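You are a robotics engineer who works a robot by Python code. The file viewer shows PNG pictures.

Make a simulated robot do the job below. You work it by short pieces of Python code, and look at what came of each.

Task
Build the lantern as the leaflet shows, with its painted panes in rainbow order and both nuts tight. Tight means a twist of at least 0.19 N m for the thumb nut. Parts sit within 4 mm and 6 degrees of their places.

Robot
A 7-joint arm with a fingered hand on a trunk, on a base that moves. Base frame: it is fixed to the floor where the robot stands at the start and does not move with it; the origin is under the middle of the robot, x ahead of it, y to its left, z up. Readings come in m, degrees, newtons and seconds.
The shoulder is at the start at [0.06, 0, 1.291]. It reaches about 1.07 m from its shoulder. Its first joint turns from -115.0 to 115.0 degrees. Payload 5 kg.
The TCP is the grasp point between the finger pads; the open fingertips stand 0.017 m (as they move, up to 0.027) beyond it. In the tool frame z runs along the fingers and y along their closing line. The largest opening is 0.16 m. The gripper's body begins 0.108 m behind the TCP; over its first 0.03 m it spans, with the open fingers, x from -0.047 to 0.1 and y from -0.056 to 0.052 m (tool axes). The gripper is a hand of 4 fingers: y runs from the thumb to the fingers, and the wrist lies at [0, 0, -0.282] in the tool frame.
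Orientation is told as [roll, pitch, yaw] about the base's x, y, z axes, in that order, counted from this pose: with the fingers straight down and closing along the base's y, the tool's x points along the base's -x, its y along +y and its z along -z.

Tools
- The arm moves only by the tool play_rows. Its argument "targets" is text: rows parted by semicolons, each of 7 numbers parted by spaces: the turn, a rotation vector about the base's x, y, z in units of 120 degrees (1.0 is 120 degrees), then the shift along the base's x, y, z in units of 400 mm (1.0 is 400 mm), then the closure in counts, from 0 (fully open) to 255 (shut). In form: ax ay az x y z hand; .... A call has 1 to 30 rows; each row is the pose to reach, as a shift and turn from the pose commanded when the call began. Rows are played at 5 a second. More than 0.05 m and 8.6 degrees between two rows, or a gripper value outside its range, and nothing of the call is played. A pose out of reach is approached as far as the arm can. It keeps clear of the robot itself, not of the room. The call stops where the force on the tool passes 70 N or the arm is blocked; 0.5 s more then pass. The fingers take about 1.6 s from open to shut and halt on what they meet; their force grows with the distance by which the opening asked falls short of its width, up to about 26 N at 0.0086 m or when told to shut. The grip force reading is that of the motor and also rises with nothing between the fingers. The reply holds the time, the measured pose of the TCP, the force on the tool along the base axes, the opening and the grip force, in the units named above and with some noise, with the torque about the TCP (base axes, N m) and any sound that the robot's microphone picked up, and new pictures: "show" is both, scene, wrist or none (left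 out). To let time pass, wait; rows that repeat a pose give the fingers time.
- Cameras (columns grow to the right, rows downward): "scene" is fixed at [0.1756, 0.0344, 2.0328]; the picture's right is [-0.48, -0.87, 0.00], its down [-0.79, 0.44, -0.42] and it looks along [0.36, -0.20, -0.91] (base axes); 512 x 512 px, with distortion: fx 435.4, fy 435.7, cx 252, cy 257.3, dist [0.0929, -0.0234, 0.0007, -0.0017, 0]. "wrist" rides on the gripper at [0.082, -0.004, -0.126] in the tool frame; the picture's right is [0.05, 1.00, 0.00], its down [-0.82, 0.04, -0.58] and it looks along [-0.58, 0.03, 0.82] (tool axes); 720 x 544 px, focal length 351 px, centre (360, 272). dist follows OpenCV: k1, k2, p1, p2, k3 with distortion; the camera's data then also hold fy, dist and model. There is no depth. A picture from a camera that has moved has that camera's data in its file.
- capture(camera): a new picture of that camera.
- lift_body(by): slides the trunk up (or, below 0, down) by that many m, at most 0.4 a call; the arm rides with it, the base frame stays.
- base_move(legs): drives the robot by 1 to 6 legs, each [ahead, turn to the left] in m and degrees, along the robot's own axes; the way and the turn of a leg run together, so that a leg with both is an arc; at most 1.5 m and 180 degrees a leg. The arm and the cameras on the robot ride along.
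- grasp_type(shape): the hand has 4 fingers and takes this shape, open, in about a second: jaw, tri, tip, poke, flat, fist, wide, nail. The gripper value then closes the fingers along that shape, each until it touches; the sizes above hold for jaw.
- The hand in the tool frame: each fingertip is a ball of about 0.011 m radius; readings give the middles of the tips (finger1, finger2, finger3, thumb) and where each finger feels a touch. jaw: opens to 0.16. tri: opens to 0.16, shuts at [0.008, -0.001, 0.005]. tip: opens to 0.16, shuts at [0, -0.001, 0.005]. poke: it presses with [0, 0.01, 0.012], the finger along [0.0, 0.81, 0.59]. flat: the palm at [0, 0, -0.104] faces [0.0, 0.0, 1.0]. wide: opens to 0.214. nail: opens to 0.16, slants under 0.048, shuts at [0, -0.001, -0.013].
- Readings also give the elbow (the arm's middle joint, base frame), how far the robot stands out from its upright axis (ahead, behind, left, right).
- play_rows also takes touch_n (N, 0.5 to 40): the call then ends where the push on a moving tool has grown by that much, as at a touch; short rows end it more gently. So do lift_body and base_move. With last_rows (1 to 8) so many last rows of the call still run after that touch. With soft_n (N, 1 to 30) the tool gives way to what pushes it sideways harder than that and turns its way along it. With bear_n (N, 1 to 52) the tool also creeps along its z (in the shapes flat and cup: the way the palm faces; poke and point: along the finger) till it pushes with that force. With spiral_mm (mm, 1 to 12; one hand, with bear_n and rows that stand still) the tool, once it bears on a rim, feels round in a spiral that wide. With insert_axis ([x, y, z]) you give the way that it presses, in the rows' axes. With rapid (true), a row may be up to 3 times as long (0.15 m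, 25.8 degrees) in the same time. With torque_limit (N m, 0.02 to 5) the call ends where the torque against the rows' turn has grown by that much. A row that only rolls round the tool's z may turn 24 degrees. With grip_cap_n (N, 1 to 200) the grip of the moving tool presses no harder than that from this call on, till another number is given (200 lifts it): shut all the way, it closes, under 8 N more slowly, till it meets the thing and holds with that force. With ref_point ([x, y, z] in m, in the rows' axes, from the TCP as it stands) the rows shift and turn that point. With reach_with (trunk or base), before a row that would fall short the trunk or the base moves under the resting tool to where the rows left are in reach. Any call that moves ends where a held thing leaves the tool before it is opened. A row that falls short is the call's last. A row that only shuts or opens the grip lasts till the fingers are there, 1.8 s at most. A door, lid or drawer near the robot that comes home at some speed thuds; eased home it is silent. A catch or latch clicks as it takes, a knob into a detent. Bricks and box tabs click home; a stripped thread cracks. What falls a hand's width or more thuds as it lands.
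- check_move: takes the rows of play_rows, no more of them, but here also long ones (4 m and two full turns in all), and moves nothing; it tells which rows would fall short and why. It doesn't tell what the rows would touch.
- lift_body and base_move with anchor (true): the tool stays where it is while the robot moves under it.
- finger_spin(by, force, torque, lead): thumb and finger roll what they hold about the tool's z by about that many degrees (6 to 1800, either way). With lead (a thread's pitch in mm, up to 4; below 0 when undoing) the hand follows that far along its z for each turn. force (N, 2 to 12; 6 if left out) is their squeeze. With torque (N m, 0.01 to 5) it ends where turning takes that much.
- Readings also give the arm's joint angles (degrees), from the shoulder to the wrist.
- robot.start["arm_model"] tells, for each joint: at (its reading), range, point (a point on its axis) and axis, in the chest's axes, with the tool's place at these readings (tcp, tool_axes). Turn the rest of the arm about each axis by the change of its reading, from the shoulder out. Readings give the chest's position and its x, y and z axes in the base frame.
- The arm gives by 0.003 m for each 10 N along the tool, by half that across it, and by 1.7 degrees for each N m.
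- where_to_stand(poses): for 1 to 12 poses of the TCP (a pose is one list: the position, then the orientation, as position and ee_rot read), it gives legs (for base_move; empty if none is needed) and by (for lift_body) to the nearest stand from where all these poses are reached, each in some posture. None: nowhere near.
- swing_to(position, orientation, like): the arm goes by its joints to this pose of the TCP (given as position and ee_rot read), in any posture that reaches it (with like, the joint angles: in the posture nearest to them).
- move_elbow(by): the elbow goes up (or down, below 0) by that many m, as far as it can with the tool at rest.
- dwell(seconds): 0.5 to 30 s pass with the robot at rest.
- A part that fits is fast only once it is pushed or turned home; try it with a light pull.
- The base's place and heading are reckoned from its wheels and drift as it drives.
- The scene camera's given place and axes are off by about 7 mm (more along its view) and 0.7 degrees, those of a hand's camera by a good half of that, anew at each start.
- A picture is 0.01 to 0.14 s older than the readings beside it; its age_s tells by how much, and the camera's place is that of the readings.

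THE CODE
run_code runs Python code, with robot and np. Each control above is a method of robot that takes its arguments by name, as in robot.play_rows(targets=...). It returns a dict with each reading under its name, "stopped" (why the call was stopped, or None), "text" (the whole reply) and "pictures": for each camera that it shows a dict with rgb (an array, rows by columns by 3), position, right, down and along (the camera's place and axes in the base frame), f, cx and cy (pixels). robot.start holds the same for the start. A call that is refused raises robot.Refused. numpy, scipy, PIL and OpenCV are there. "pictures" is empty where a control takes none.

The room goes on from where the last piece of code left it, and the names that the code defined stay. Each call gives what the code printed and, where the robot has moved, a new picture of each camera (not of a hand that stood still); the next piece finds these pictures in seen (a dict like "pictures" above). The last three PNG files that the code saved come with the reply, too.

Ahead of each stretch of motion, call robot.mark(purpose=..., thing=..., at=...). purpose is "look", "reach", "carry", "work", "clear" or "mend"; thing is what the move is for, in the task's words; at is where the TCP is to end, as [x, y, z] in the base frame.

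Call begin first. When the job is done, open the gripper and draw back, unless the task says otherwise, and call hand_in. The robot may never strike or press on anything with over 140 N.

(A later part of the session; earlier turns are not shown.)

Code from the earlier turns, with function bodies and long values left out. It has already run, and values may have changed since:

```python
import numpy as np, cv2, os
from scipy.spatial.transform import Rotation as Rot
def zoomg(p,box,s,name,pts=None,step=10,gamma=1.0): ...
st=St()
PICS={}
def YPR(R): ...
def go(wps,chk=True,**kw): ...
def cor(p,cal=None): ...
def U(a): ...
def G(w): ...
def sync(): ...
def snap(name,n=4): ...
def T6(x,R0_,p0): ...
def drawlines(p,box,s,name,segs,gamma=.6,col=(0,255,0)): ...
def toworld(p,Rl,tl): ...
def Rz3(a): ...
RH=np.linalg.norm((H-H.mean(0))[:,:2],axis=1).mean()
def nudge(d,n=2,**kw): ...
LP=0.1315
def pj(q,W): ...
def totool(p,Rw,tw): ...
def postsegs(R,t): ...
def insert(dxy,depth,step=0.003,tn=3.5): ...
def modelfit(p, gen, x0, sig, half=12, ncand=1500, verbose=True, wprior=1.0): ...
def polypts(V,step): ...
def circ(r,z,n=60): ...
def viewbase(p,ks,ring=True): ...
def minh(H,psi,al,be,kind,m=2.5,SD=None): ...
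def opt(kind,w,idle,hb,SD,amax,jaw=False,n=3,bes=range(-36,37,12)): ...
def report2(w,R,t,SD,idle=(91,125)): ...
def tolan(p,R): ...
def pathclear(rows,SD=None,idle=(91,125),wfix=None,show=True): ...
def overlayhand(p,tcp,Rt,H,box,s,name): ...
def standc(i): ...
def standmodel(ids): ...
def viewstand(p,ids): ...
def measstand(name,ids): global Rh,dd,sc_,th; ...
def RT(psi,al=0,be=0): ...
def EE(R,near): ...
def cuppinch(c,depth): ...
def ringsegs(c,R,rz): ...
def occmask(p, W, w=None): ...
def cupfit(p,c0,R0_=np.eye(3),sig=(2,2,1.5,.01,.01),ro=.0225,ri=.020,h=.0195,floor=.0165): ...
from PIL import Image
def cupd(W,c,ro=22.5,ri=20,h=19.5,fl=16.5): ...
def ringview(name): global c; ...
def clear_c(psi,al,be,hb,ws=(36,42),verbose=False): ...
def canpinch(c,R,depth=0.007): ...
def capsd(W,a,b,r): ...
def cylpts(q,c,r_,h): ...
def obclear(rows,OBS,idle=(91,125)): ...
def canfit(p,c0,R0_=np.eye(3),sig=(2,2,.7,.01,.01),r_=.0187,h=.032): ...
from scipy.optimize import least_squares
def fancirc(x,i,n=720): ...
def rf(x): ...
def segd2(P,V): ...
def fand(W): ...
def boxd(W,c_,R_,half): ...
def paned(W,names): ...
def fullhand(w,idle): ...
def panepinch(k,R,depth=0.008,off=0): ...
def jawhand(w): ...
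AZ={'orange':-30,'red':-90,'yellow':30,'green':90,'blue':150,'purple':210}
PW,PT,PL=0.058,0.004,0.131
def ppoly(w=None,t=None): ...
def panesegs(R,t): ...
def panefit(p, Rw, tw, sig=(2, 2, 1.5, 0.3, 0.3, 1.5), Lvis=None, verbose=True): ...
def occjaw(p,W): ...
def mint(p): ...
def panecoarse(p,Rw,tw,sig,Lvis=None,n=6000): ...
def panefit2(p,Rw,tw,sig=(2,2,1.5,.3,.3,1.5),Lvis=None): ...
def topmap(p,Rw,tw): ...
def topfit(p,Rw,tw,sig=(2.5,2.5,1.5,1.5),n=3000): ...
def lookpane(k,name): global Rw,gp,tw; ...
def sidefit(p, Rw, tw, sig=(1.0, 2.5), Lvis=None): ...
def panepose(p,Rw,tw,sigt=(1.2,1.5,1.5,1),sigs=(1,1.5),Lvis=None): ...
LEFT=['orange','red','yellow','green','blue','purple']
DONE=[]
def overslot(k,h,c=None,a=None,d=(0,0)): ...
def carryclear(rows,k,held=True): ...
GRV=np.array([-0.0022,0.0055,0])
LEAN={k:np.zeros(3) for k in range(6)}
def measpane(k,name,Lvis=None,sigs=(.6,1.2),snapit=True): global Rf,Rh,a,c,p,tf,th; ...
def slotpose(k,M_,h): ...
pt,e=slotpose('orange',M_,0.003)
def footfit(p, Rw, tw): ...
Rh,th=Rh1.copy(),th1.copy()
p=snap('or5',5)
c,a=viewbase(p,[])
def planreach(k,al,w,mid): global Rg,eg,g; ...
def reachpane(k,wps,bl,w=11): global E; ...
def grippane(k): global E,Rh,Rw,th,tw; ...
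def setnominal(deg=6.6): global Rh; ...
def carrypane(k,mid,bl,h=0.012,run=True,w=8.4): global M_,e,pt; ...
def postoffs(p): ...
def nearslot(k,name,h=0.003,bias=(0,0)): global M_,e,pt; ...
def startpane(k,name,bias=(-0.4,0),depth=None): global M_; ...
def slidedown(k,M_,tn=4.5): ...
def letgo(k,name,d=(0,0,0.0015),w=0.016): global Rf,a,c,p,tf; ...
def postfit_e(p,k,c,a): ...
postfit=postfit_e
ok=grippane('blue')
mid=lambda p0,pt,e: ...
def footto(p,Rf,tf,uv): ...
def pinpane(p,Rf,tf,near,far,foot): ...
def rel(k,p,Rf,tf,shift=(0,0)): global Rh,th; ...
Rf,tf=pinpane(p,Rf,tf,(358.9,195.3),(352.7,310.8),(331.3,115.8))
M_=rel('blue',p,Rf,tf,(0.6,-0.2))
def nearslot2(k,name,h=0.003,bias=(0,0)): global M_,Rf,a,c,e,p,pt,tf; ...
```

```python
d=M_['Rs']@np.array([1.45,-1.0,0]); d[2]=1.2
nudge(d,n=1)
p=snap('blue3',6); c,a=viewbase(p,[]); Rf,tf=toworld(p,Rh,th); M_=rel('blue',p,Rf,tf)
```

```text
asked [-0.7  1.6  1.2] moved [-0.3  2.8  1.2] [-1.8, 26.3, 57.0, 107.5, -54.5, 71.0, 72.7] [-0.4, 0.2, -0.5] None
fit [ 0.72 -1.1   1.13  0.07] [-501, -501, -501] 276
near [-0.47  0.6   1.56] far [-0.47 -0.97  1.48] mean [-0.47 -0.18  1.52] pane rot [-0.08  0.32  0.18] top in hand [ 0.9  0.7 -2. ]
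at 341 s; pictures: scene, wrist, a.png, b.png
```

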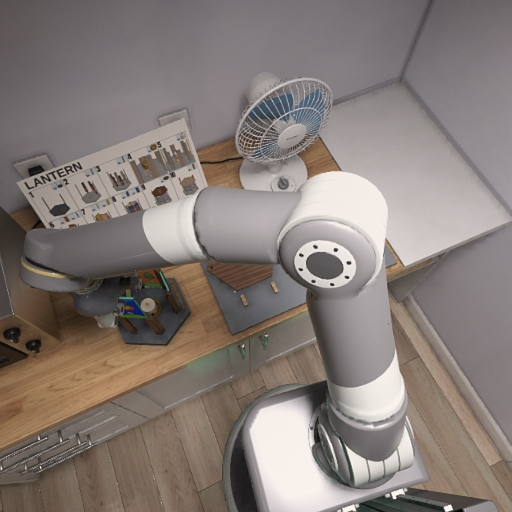

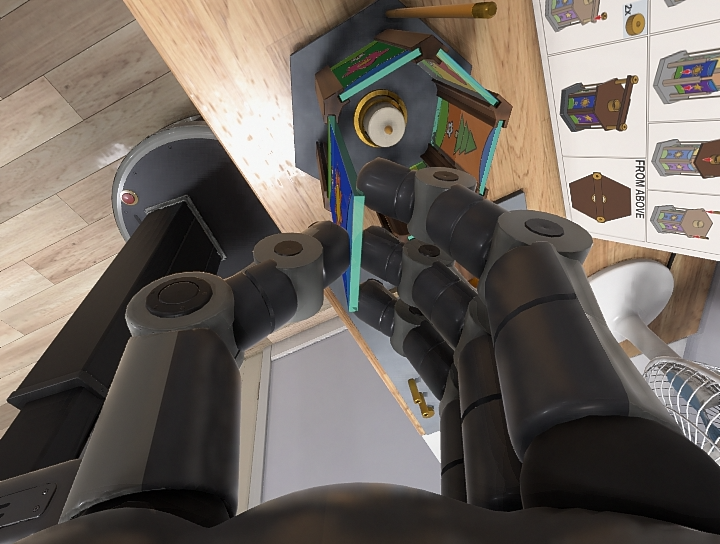

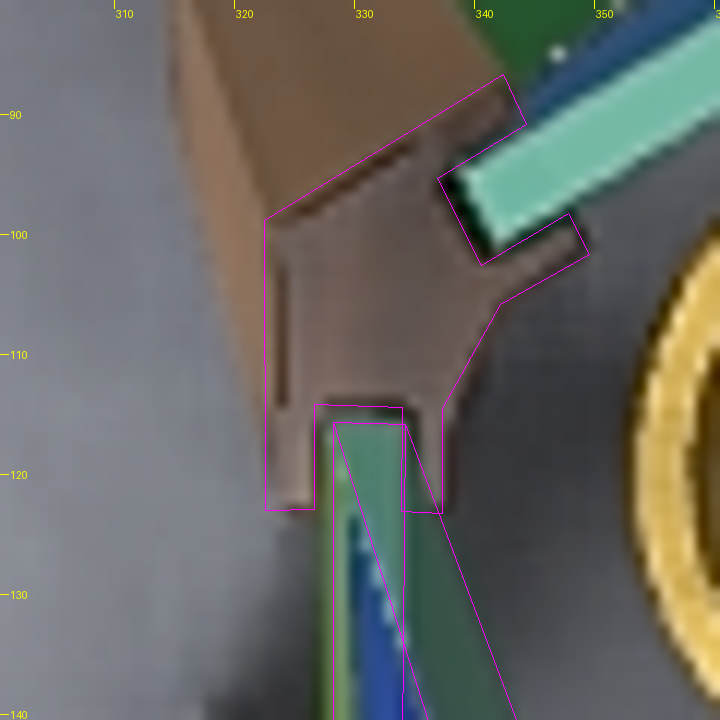

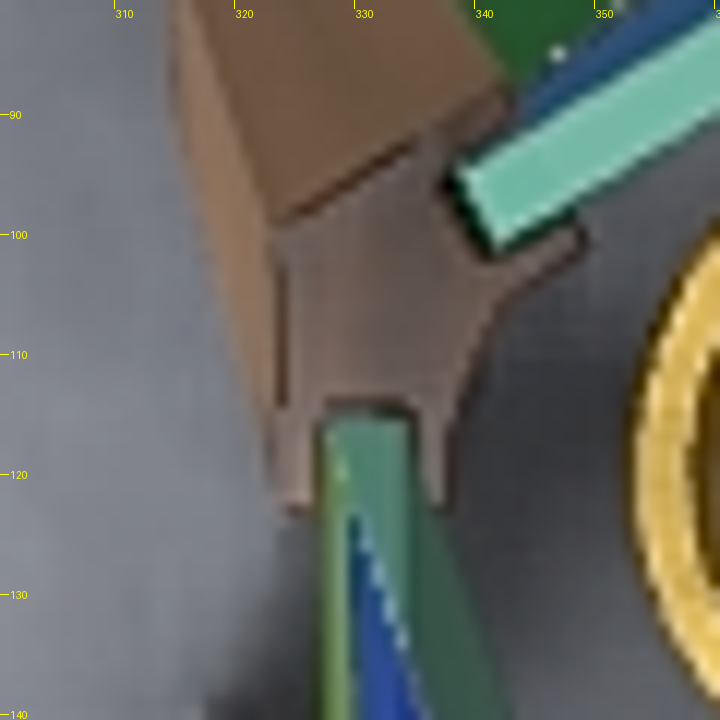

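```python
def startpane2(k,name,corr):
    global M_,p,c,a,Rf,tf
    d=M_['Rs']@np.r_[corr,0]*1e-3
    r=insert(d,M_['m'][2]*1e-3+0.008,step=0.0022,tn=2.2); print(r.get('touch'),r['torque'])
    p=snap(name,6); c,a=viewbase(p,[]); Rf,tf=toworld(p,Rh,th); M_=rel(k,p,Rf,tf); return r
r=startpane2('blue','blue4',(0.05,0.4))
if not r['stopped'] and M_['m'][2]<-4.5 and r['force'][2]<1.5:
    if slidedown('blue',M_): letgo('blue','blue5')
```

```text
moved [ -2.6  -0.4 -11.2] [0.6, -0.1, -0.2] 12.3 None None
[[0.0301, 0.0006, 0.0049], [0.0003, 0.0013, 0.005], [-0.0281, 0.0008, 0.004], [0.0, -0.0031, 0.0046]] [0.01, 0.0, 0.02]
fit [-0.86 -0.73  0.34  0.09] [-492, -492, -492] 276
near [-0.85  1.26 -8.83] far [-0.93 -0.3  -8.97] mean [-0.89  0.48 -8.9 ] pane rot [-0.14  0.25  0.19] top in hand [ 0.9  0.7 -2. ]
down 0.09863794553549568 [-0.1559 -0.8341]
{'time': 346.9, 'position': [0.5729, 0.122, 1.0812], 'ee_rot': [8.2, -0.3, -121.9], 'force': [0.6, -0.7, -1.3], 'torque': [-0.05, -0.02, 0.03], 'grip_width': 0.0001, 'finger_force': 11.5, 'joint angles': [-8.0, 35.5, 49.5, 112.3, -62.3, 59.0, 86.7], 'stopped': None}
[[0.0298, 0.0013, 0.004], [-0.0001, 0.0001, 0.0053], [-0.0278, 0.0006, 0.0051], [0.0, -0.0031, 0.005]] [ 3.2405 -1.4667  1.8632]
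347.7 0.0073 [-0.6, -0.7, -0.6] None None
fit [ 0.96 -0.39  0.43  0.01] [-327, -327, -327] 276
top [-0.63  2.7  -7.42 -0.19] [-66, -66, -66, -66] [ 97. 173. 151.]
top (out,along,up) [ 61.9   2.7 123.6]
fit [ 0.96 -0.39  0.43  0.01] [-327, -327, -327] 276
{0: ([0.2, -0.8, 0.1], 1.0), 1: ([0.2, -0.4, -0.0], 1.0), 2: ([-0.4, -0.4, -1.6], 1.0), 3: ([-0.3, -0.7, -0.1], 0.8)}
at 348 s; pictures: scene, wrist, b.png, a.png
```

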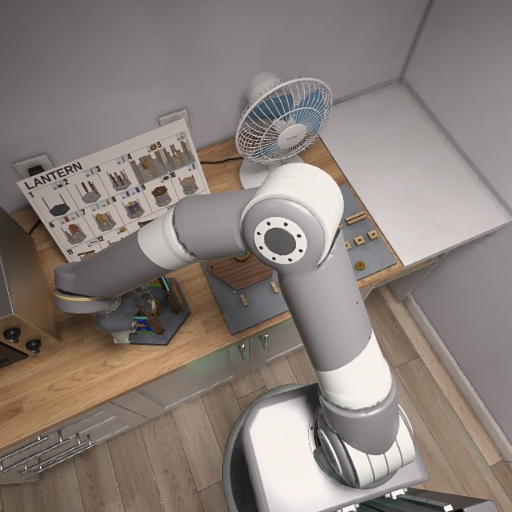

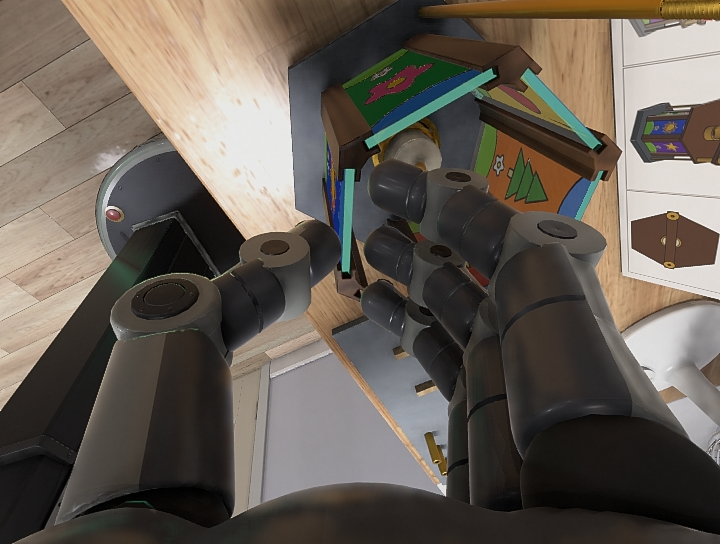

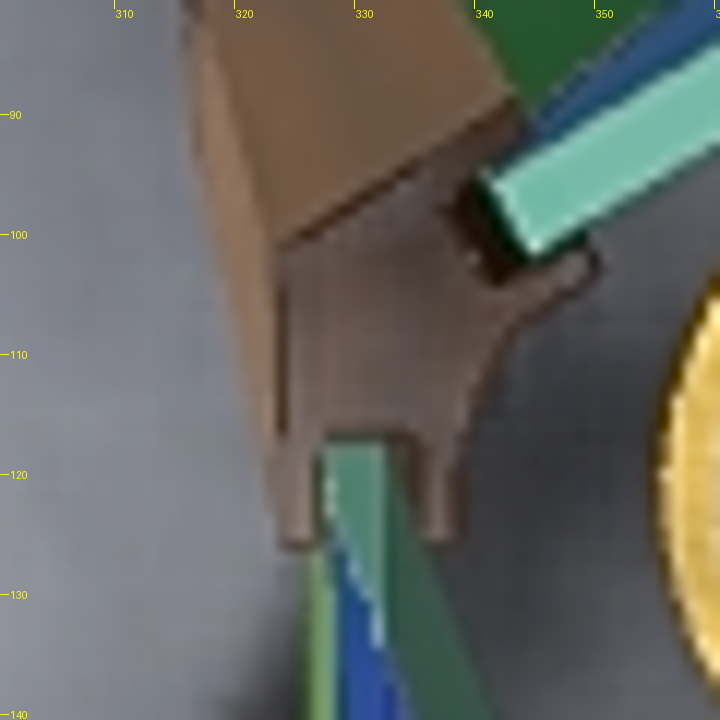

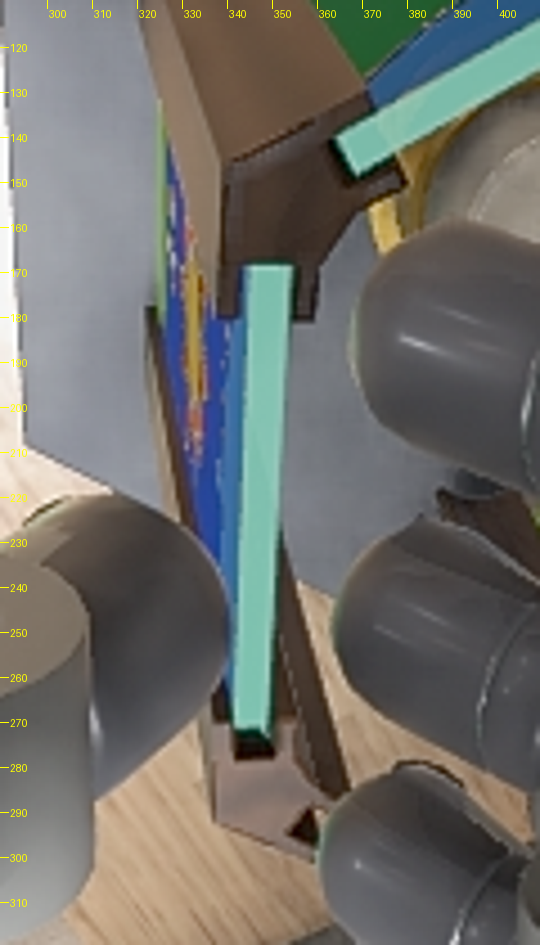

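```python
LEFT.remove('blue'); DONE.append('blue')
wps=planreach('purple',-6,0.018,lambda g,e:[(st.p+[0,0,.09],None,G(.016)),([0.585,0.0,1.19],(247,0,7.5),G(.018)),([0.60,-0.22,1.16],(262,0,6.2),G(.018))])
reachpane('purple',wps,[.035,.05,.06,.04,.012])
```

```text
fan    [99, 99, 99, 99, 99, 99, 99, 99, 99, 99, 99, 99, 99, 99, 99, 99, 99, 98, 98]
panes  [99, 99, 99, 99, 99, 99, 99, 99, 99, 99, 99, 99, 99, 89, 74, 54, 32, 18, 13]
posts  [17, 27, 47, 73, 95, 99, 99, 99, 99, 99, 99, 99, 99, 99, 99, 99, 99, 99, 99]
rods   [44, 45, 47, 48, 35, 33, 33, 39, 66, 95, 99, 99, 99, 99, 99, 99, 99, 99, 99]
{'time': 352.0, 'position': [0.6079, -0.3843, 1.0741], 'ee_rot': [5.7, 0.1, -95.3], 'force': [0.2, 0.8, 0.3], 'torque': [0.01, 0.02, 0.0], 'grip_width': 0.0174, 'finger_force': 0.0, 'joint angles': [56.8, 40.3, 53.3, 109.5, -56.7, 53.7, -4.0], 'stopped': None}
None
top [-0.66  1.17  0.38  0.04] [-75, -75, -75, -75] [104. 186. 163.]
top [ 0.6078 -0.3859  1.0489] hand-target tool [  1.1   3.  -25.1] yaw 264.7 pane 174.9
at 352 s; pictures: scene, wrist, a.png
```

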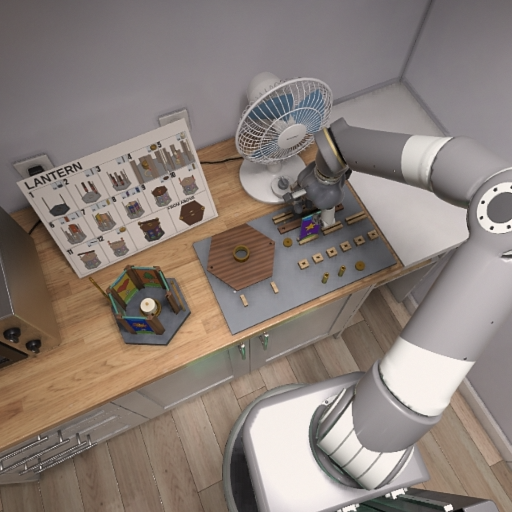

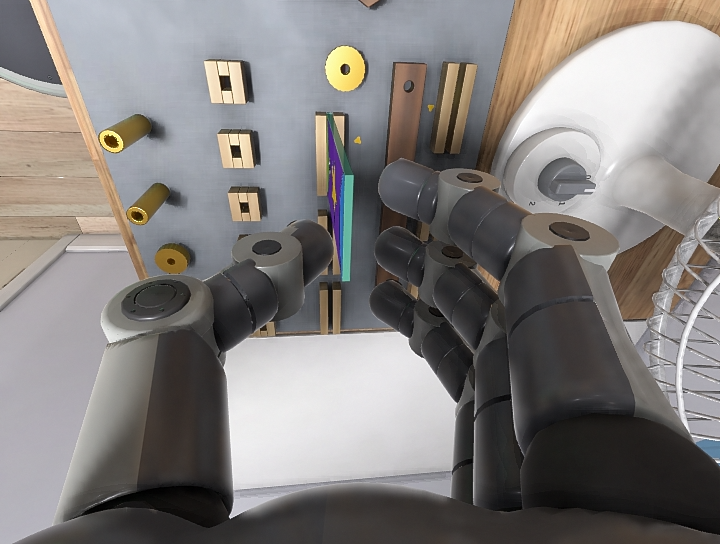

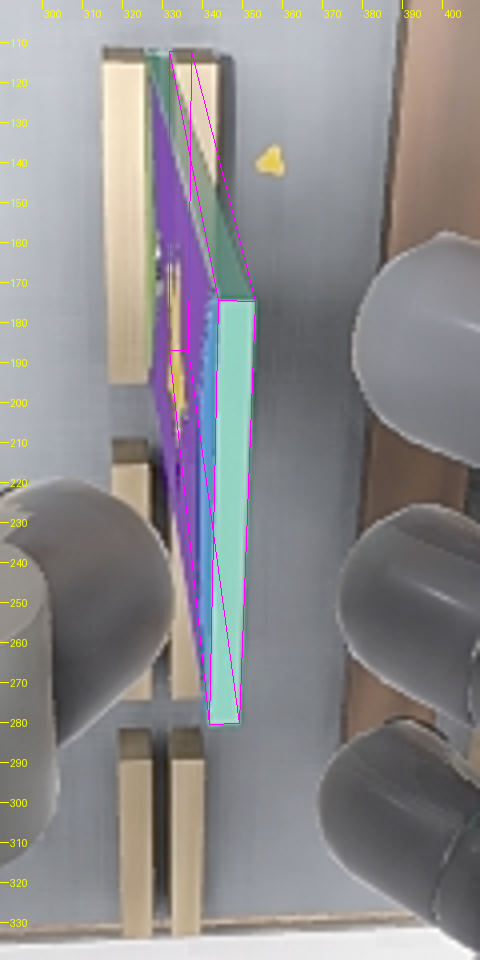

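```python
ok=grippane('purple'); print(ok)
if abs(th[2])>0.002: th[2]=0; th[0]=-0.0005
setnominal(7.2); th[1]=0.0
mid=lambda p0,pt,e:[(p0+[0,0,.035],None,255),([0.575,-0.28,1.17],(270,0,6.5),255),([0.525,-0.02,1.23],(292,0,7.2),255),(pt+[-0.022,0.004,.025],e,255)]
LEAN[3]=np.array([-0.0002,0.0000,0]); LEAN[4]=np.array([-0.0004,0.0001,0])
if ok: carrypane('purple',mid,[.015,.06,.045,.018])
```

```text
{'time': 354.5, 'position': [0.6064, -0.3836, 1.0463], 'ee_rot': [5.8, 0.1, -95.4], 'force': [0.1, -0.6, 0.2], 'torque': [0.01, -0.01, 0.07], 'grip_width': 0.0, 'finger_force': 12.2, 'joint angles': [55.0, 42.3, 50.6, 110.2, -58.3, 50.4, -1.2], 'stopped': None}
[[0.028, 0.0017, 0.004], [-0.0005, 0.0012, 0.0063], [-0.0304, 0.0003, 0.0047], [0.0005, -0.0031, 0.0066]]
top [-1.12  0.22  2.42 -0.38] [-80, -80, -80, -80] [102. 180. 159.]
top in hand [-0.9  0.4 -2.3]
True
fan    [99, 99, 99, 99, 99, 99, 99, 99, 99, 99, 99, 99, 99, 99, 99, 99, 99, 99]
panes  [99, 99, 99, 99, 99, 99, 99, 99, 99, 99, 99, 99, 99, 99, 99, 99, 99, 99]
posts  [99, 99, 99, 99, 99, 99, 99, 99, 99, 99, 99, 89, 76, 61, 44, 28, 16, 11]
rods   [99, 99, 99, 99, 99, 99, 99, 99, 99, 99, 95, 70, 55, 35, 19, 17, 17, 17]
18 every row is in reach
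fingertips at the last pose, as now bent (base frame): [[0.565, 0.093, 1.195],
{'time': 359.0, 'position': [0.5702, 0.0619, 1.1979], 'ee_rot': [7.0, 0.0, -61.6], 'force': [0.4, 0.2, -0.9], 'torque': [-0.04, -0.04, 0.0], 'grip_width': 0.0, 'finger_force': 12.4, 'joint angles': [22.0, 21.1, 69.3, 115.6, -42.1, 60.9, 1.7], 'stopped': None}
[[0.028, 0.0024, 0.0049], [-0.0002, 0.0009, 0.006], [-0.0301, 0.0007, 0.0056], [0.0, -0.0036, 0.004]] [-1.8086  1.1037 -1.9659]
fit [0.55 1.16 1.81 0.05] [-464, -464, -462] 276
top [-0.01  0.45  2.24 -0.38] [-74, -74, -74, -74] [115.  191.  168.5]
fit [-0.8  -0.37] [-248, -248, -248] 148
posts {1: ([-0.0, -0.8, -0.1], np.float64(1.0)), 2: ([0.5, -0.7, -1.1], np.float64(1.0)), 3: ([0.6, -1.3, 1.3], np.float64(0.9))}
corner-groove (out,along,up): near [ 2.78 -3.08 10.85] far [ 3.11 -4.34 10.11] mean [ 2.94 -3.71 10.48] pane rot [-0.73 -0.39 -0.59] top in hand [-0.9  0.3 -2.2]
at 359 s; pictures: scene, wrist, a.png, b.png
```

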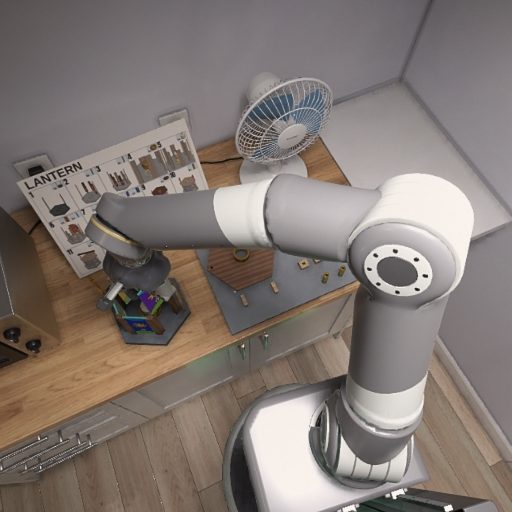

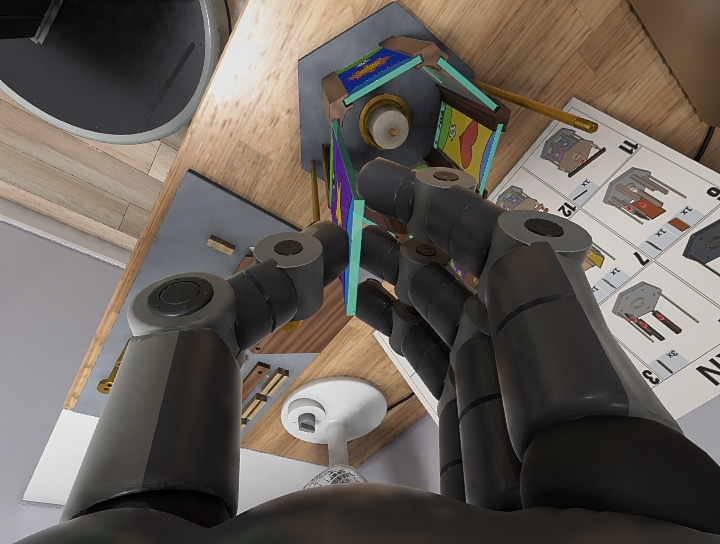

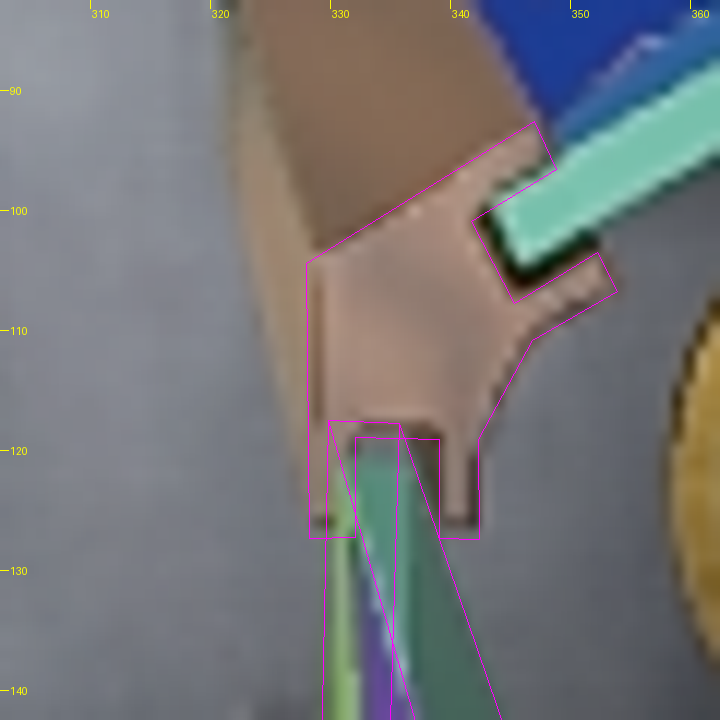

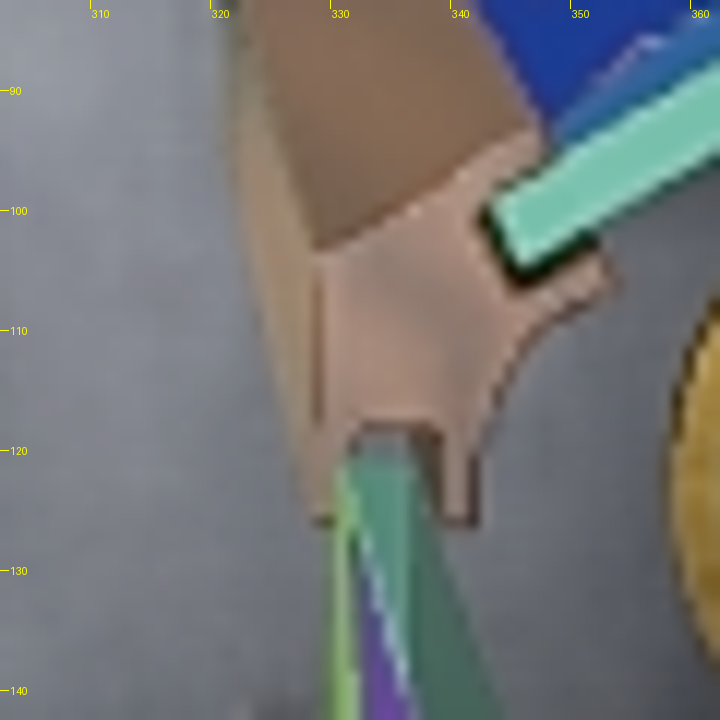

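```python
Rf,tf=footto(p,Rf,tf,np.array([333.5,120.8])); M_=rel('purple',p,Rf,tf,(0,-0.4))
nearslot2('purple','purple2',h=0.0035)
```

```text
tilt change [0.91 0.23]
near [ 2.29 -0.59 10.38] far [ 2.62 -1.84 10.56] mean [ 2.46 -1.22 10.47] pane rot [ 0.18 -0.16 -0.59] top in hand [-0.9  0.3 -2.2]
[ 2.5912 -0.442  -6.9635] [298.8684   0.0997   7.3506]
[ 1.3936 -1.7955  2.2464] [-61.0111  -0.1123   7.2604] [0.2, -0.4, -0.7]
fit [ 1.76  0.21  2.4  -0.01] [-460, -460, -460] 276
near [0.67 1.8  5.05] far [0.44 0.55 5.26] mean [0.55 1.18 5.16] pane rot [ 0.21 -0.09 -0.07] top in hand [-0.9  0.3 -2.2]
at 360 s; pictures: scene, wrist, a.png, b.png
```

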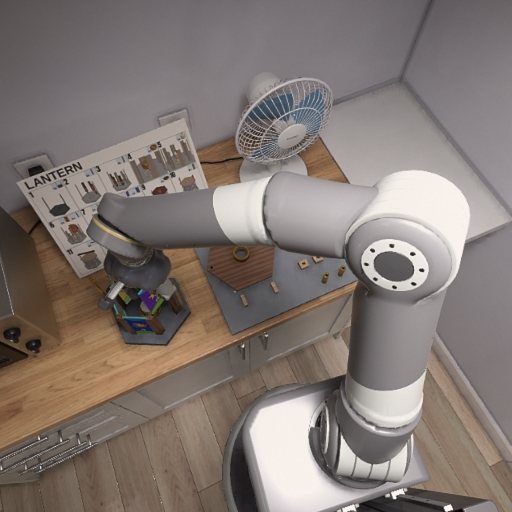

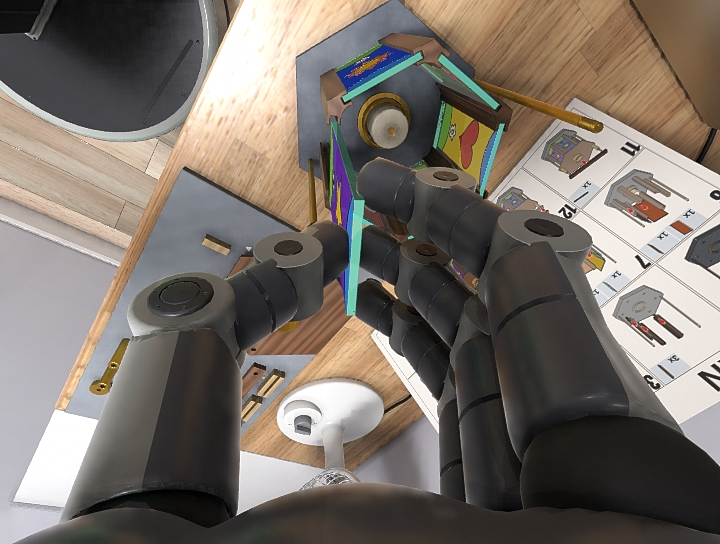

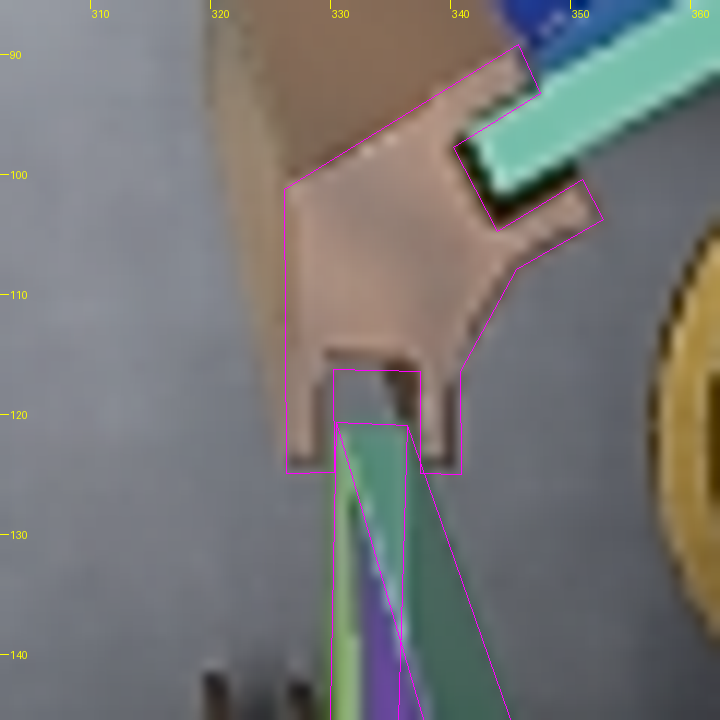

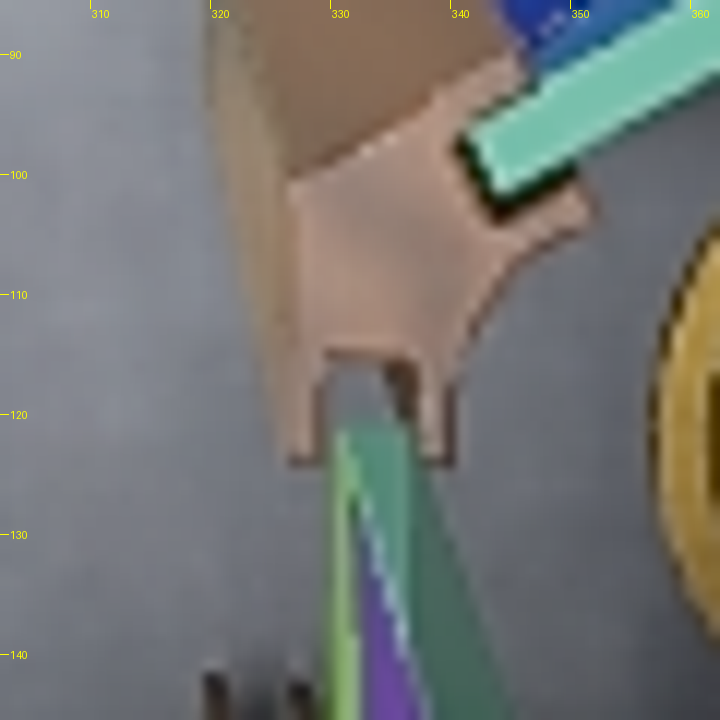

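```python
d=M_['Rs']@np.array([-0.05,-1.7,0]); d[2]=-2.7
nudge(d,n=1)
p=snap('purple3',6); c,a=viewbase(p,[]); Rf,tf=toworld(p,Rh,th); M_=rel('purple',p,Rf,tf)
```

```text
asked [-0.8  1.5 -2.7] moved [ 0.   2.5 -4.8] [20.6, 22.2, 68.0, 115.8, -43.2, 59.9, 2.5] [-1.0, 0.2, -0.6] None
fit [ 1.72  0.68  1.65 -0.03] [-458, -458, -458] 276
near [-0.05 -0.24  1.05] far [-0.22 -1.49  1.21] mean [-0.13 -0.86  1.13] pane rot [ 0.16 -0.1  -0.16] top in hand [-0.9  0.3 -2.2]
at 360 s; pictures: scene, wrist, a.png, b.png
```

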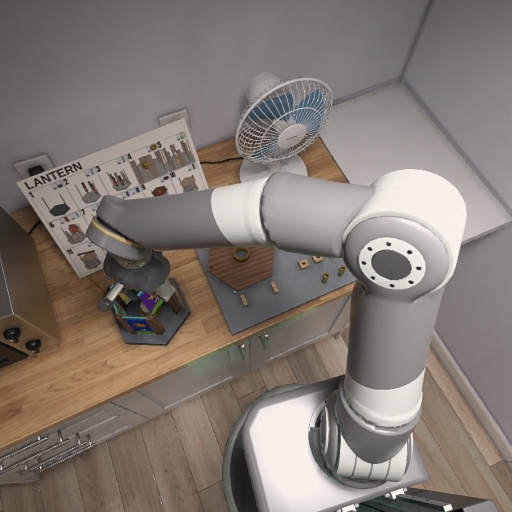

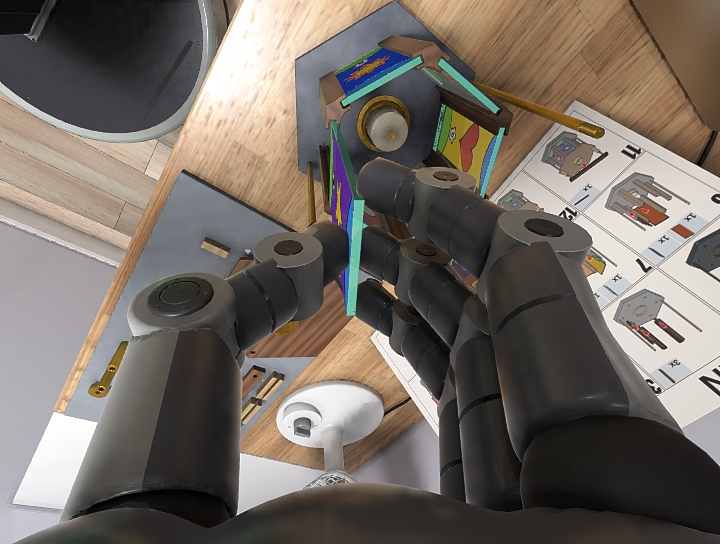

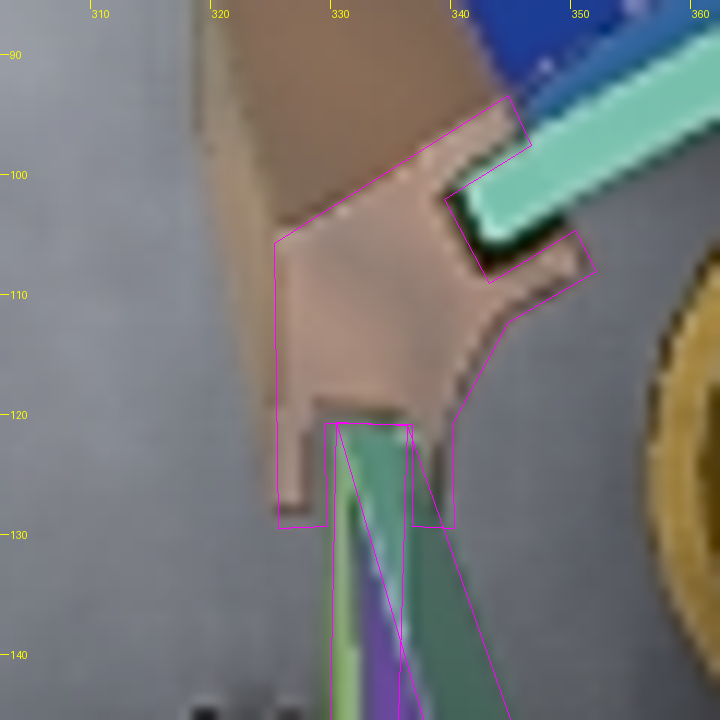

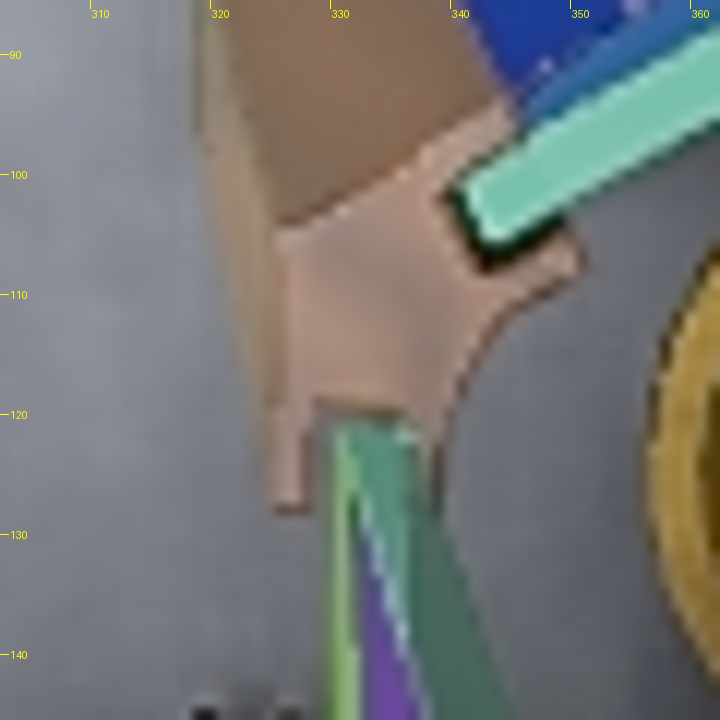

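```python
r=startpane2('purple','purple4',(0.7,0.0))
if not r['stopped'] and M_['m'][2]<-4.5 and r['force'][2]<1.5:
    if slidedown('purple',M_): letgo('purple','purple5')
```

```text
moved [-1.   0.1 -8.8] [-0.5, -0.3, -0.9] 12.7 None None
[[0.0276, 0.0011, 0.0042], [-0.0008, 0.0015, 0.0056], [-0.0299, 0.0008, 0.0061], [-0.0005, -0.0036, 0.0056]] [0.03, 0.03, 0.04]
fit [2.18 0.67 0.6  0.05] [-447, -447, -446] 276
near [ 0.55  0.64 -6.7 ] far [ 0.49 -0.62 -6.48] mean [ 0.52  0.01 -6.59] pane rot [ 0.22 -0.22 -0.15] top in hand [-0.9  0.3 -2.2]
down 0.10069069461273884 [-0.2414  0.4193]
{'time': 366.6, 'position': [0.572, 0.0616, 1.0801], 'ee_rot': [7.5, 0.3, -60.9], 'force': [0.8, 0.2, -0.5], 'torque': [-0.05, 0.02, 0.01], 'grip_width': 0.0, 'finger_force': 12.2, 'joint angles': [8.5, 31.3, 53.9, 121.0, -52.8, 45.0, 17.9], 'stopped': None}
[[0.0273, 0.0014, 0.0045], [0.0, 0.0006, 0.0051], [-0.0294, -0.0002, 0.0055], [-0.0002, -0.0035, 0.0062]] [0.3661 1.6523 0.0161]
367.5 0.0043 [-0.4, -0.1, -1.2] None None
fit [-0.06 -0.23 -0.93 -0.01] [-316, -316, -315] 276
top [-0.47  2.11 -5.31 -0.08] [-60, -60, -60, -60] [ 97. 176. 154.]
top (out,along,up) [ 62.    2.1 125.7]
fit [-0.06 -0.23 -0.93 -0.01] [-316, -316, -315] 276
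{1: ([3.1, -0.4, 2.0], 1.0), 2: ([2.1, -0.3, -1.2], 1.0), 3: ([1.3, -1.6, 1.5], 1.0), 4: ([1.0, -2.6, -1.0], 0.8)}
at 368 s; pictures: scene, wrist, b.png, a.png
```

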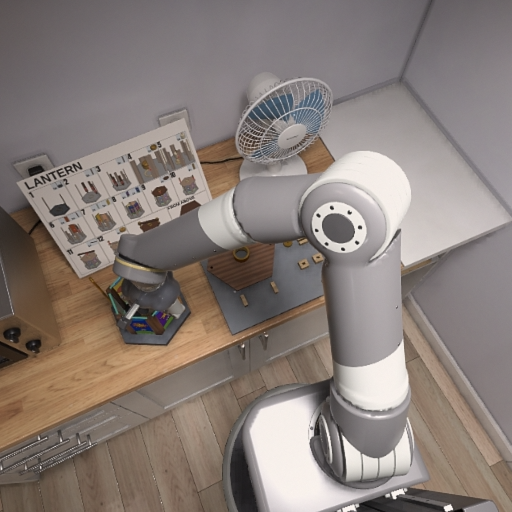

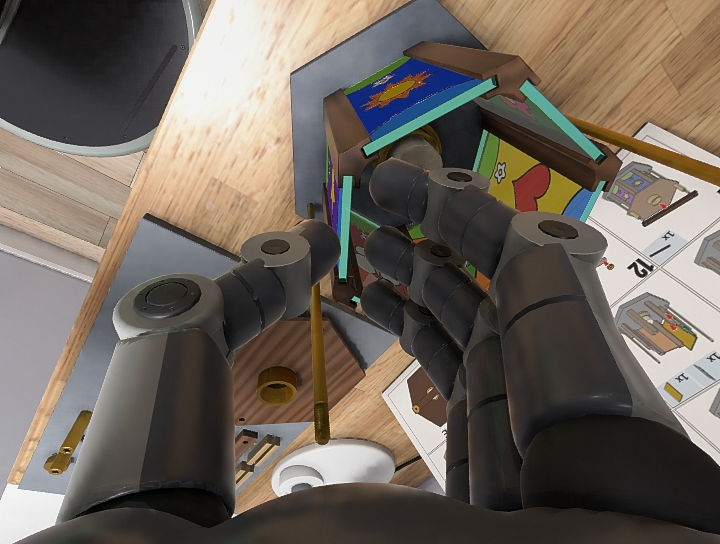

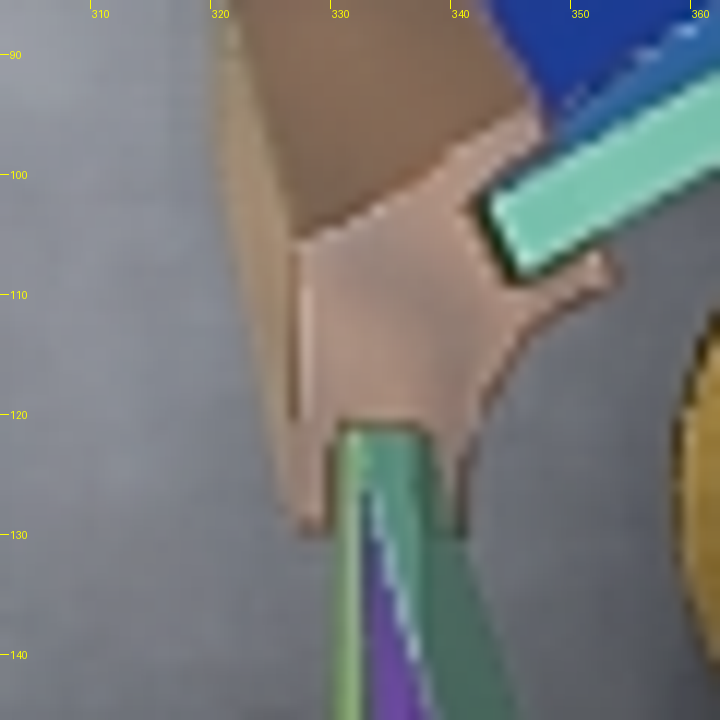

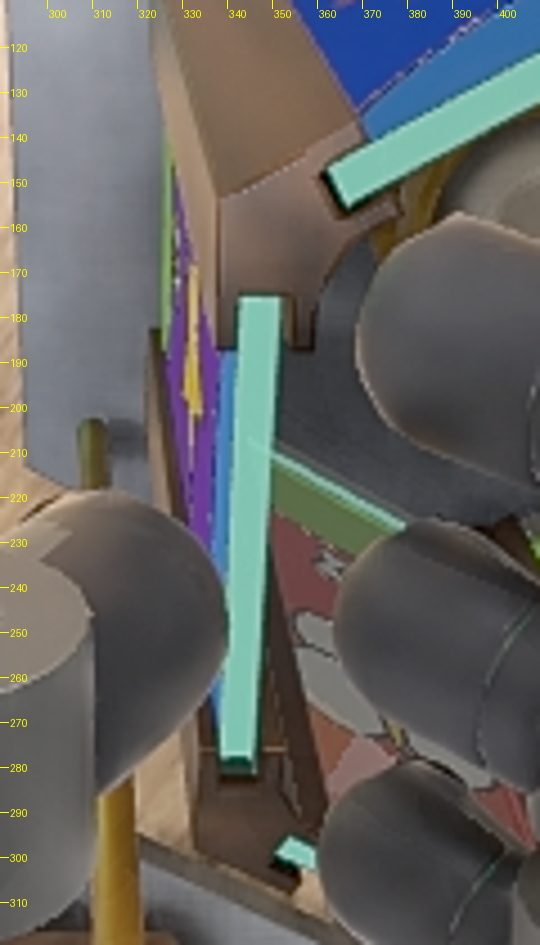

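```python
LEFT.remove('purple'); DONE.append('purple')
zoomg(PICS['red3'],(0,0,260,260),3.5,'a.png',gamma=.7,step=20)
zoomg(PICS['can1'],(190,350,440,510),4,'b.png',gamma=.6,step=20)
ims=[Image.fromarray(PICS[k]['rgb']).crop(b).resize((700,int(700*(b[3]-b[1])/(b[2]-b[0]))),Image.BICUBIC) for k,b in (('or1',(0,60,240,260)),('blue2',(535,0,720,240)))]
W_=Image.new('RGB',(1400,920)); W_.paste(ims[0],(0,0)); W_.paste(ims[1],(700,0)); W_.save('c.png')
```

```text
at 368 s; pictures: a.png, b.png, c.png
```

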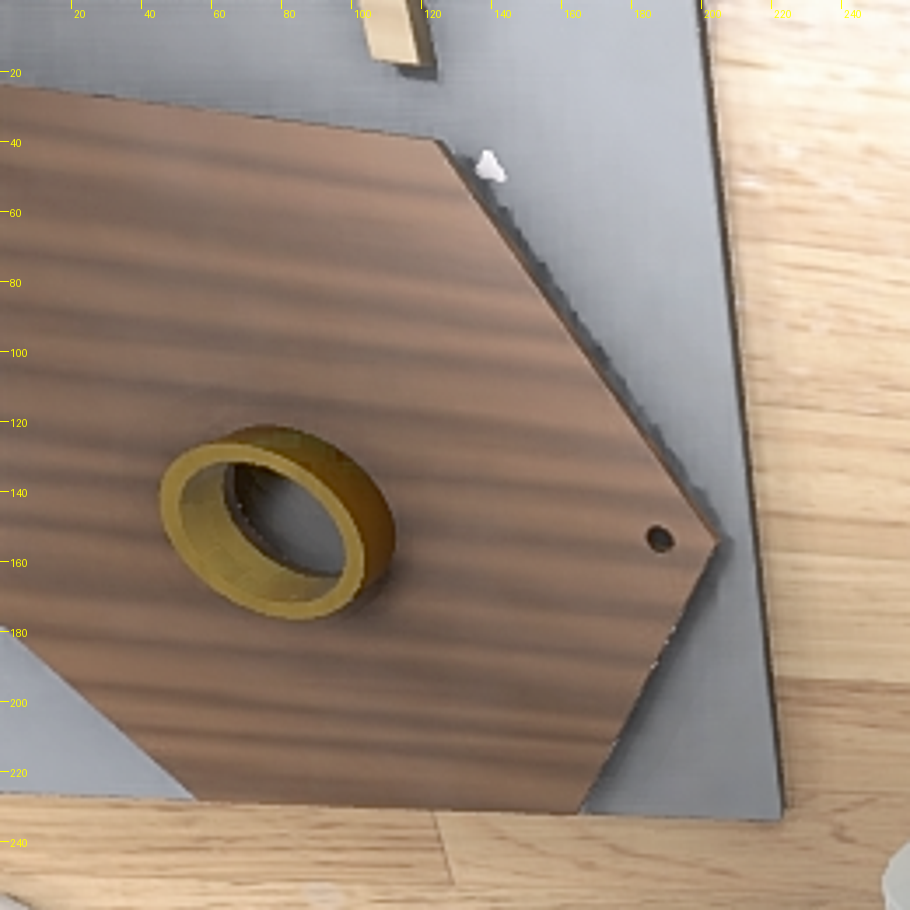

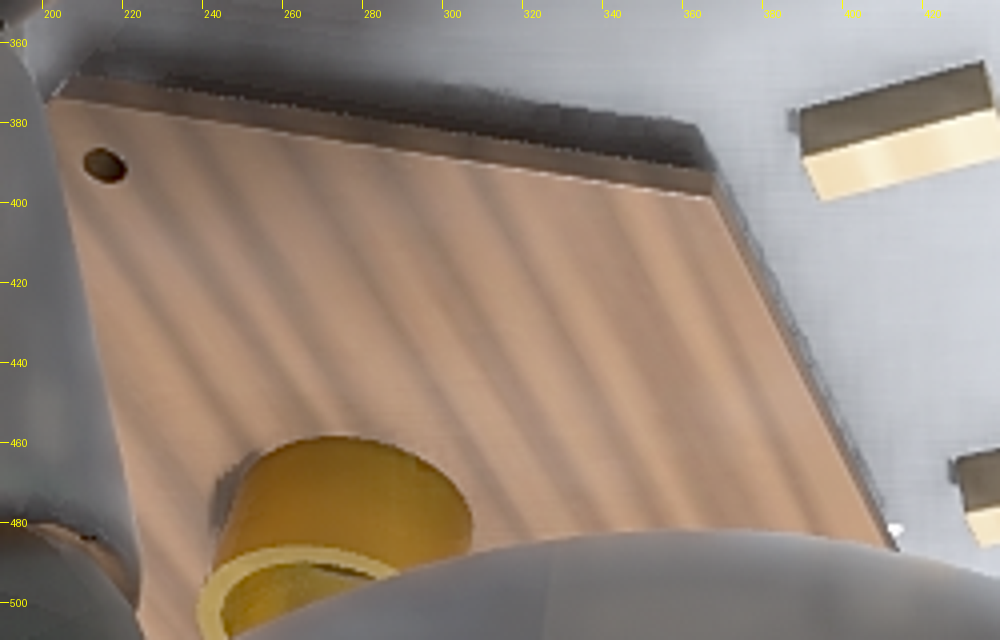

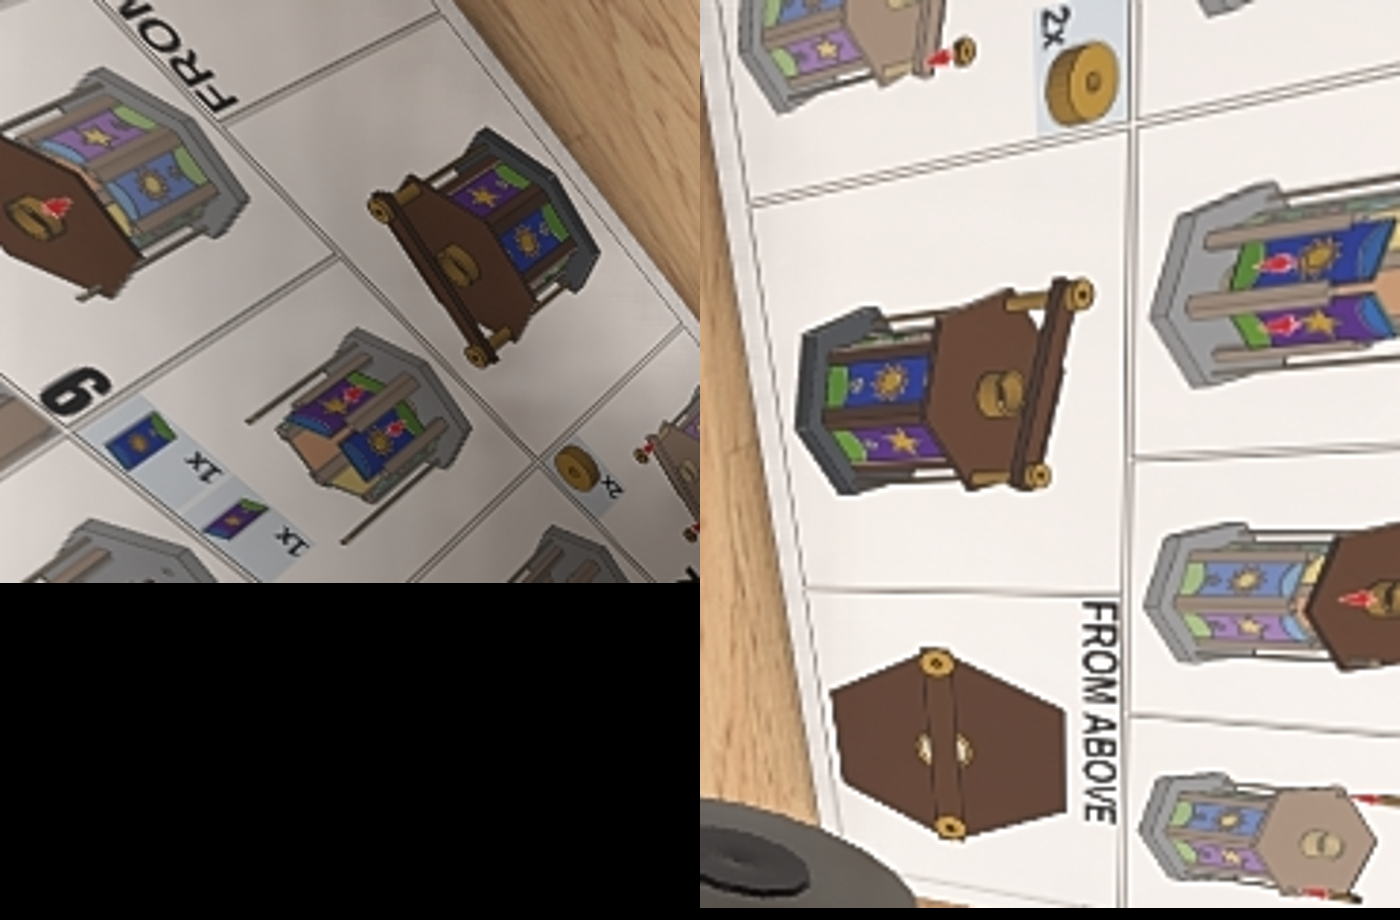

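```python
def lidpts(d):
    Rx,rh,Rhole,ro,ri,hc=d; L=[polypts(np.array([Rx*U(60*k) for k in range(6)]),0.005)]
    L=[(np.vstack([Rx*((1-t)*U(60*k)+t*U(60*k+60)) for k in range(6) for t in (np.arange(20)+.5)/20]),np.vstack([U(60*k+120) for k in range(6) for t in range(20)]))]
    for s in(-1,1): P,T=circ(rh,0,24); L.append((P+[s*Rhole,0,0],T))
    L+= [circ(ro,hc,50),circ(ri,hc,50)]
    return np.vstack([l[0] for l in L]),np.vstack([l[1] for l in L])
def occall(p,W):
    q=cor(p); uv=pj(q,W); z=(W-q['position'])@q['along']
    bad=(z<0.02)|(uv[:,0]<14)|(uv[:,0]>705)|(uv[:,1]<6)|(uv[:,1]>478)
    return bad|occjaw(p,W)
LD=np.array([.104,.0037,.089,.0225,.0185,.019]); LC=np.array([0.6428,-0.1919,0.936]); LA=85.0
out=[]
for nm in ('red3','red1','green2','green1','near0c','over0','can0','in0e','or1'):
    pp=PICS[nm]; P,T=lidpts(LD); k=~occall(pp,P@Rz3(LA).T+LC)
    if k.sum()<60: continue
    def gen(x):
        P,T=lidpts(LD+x[4:]*1e-3); R=Rz3(LA+x[3]); return P[k]@R.T+LC+x[:3]*1e-3,T[k]@R.T
    print(nm,end=' '); x=modelfit(pp,gen,np.zeros(10),(1.5,1.5,.3,.3,1,.5,.7,1,1,1.5),half=8,ncand=1500); out.append(x)
print(np.median(out,0).round(2))
```

```text
red3 fit [ 0.2   0.33 -0.02 -0.15 -0.04 -0.18 -0.02 -0.48 -0.68  1.53] [-449, -449, -449] 208
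red1 fit [ 1.79  0.69  0.03 -0.04  0.16 -0.49  0.11 -0.52 -0.75  1.25] [-452, -452, -452] 215
green2 fit [ 0.03 -1.96  0.1  -0.01  0.19 -0.53  0.43 -0.5  -0.78  1.28] [-563, -563, -563] 234
green1 fit [-0.37 -2.64  0.13 -0.17  0.36 -0.58  0.6  -0.57 -0.87  1.33] [-561, -561, -561] 235
near0c fit [ 1.24 -0.82  0.03 -0.03 -0.01 -0.58  0.12 -0.53 -0.8   1.29] [-595, -589, -589] 268
over0 fit [ 0.45  0.71 -0.06 -0.08 -0.19 -0.43 -0.14 -0.57 -0.74  1.27] [-589, -584, -584] 268
can0 fit [ 2.65  0.96  0.21 -0.13  1.09  0.01  0.   -0.66 -0.89  1.5 ] [-243, -243, -243] 116
in0e fit [ 1.57 -0.85  0.06 -0.09  0.33 -0.56  0.33 -0.55 -0.76  1.31] [-600, -600, -600] 268
[ 0.84 -0.25  0.05 -0.08  0.17 -0.51  0.11 -0.54 -0.77  1.3 ]
at 368 s; pictures: none, as the robot has not moved
```

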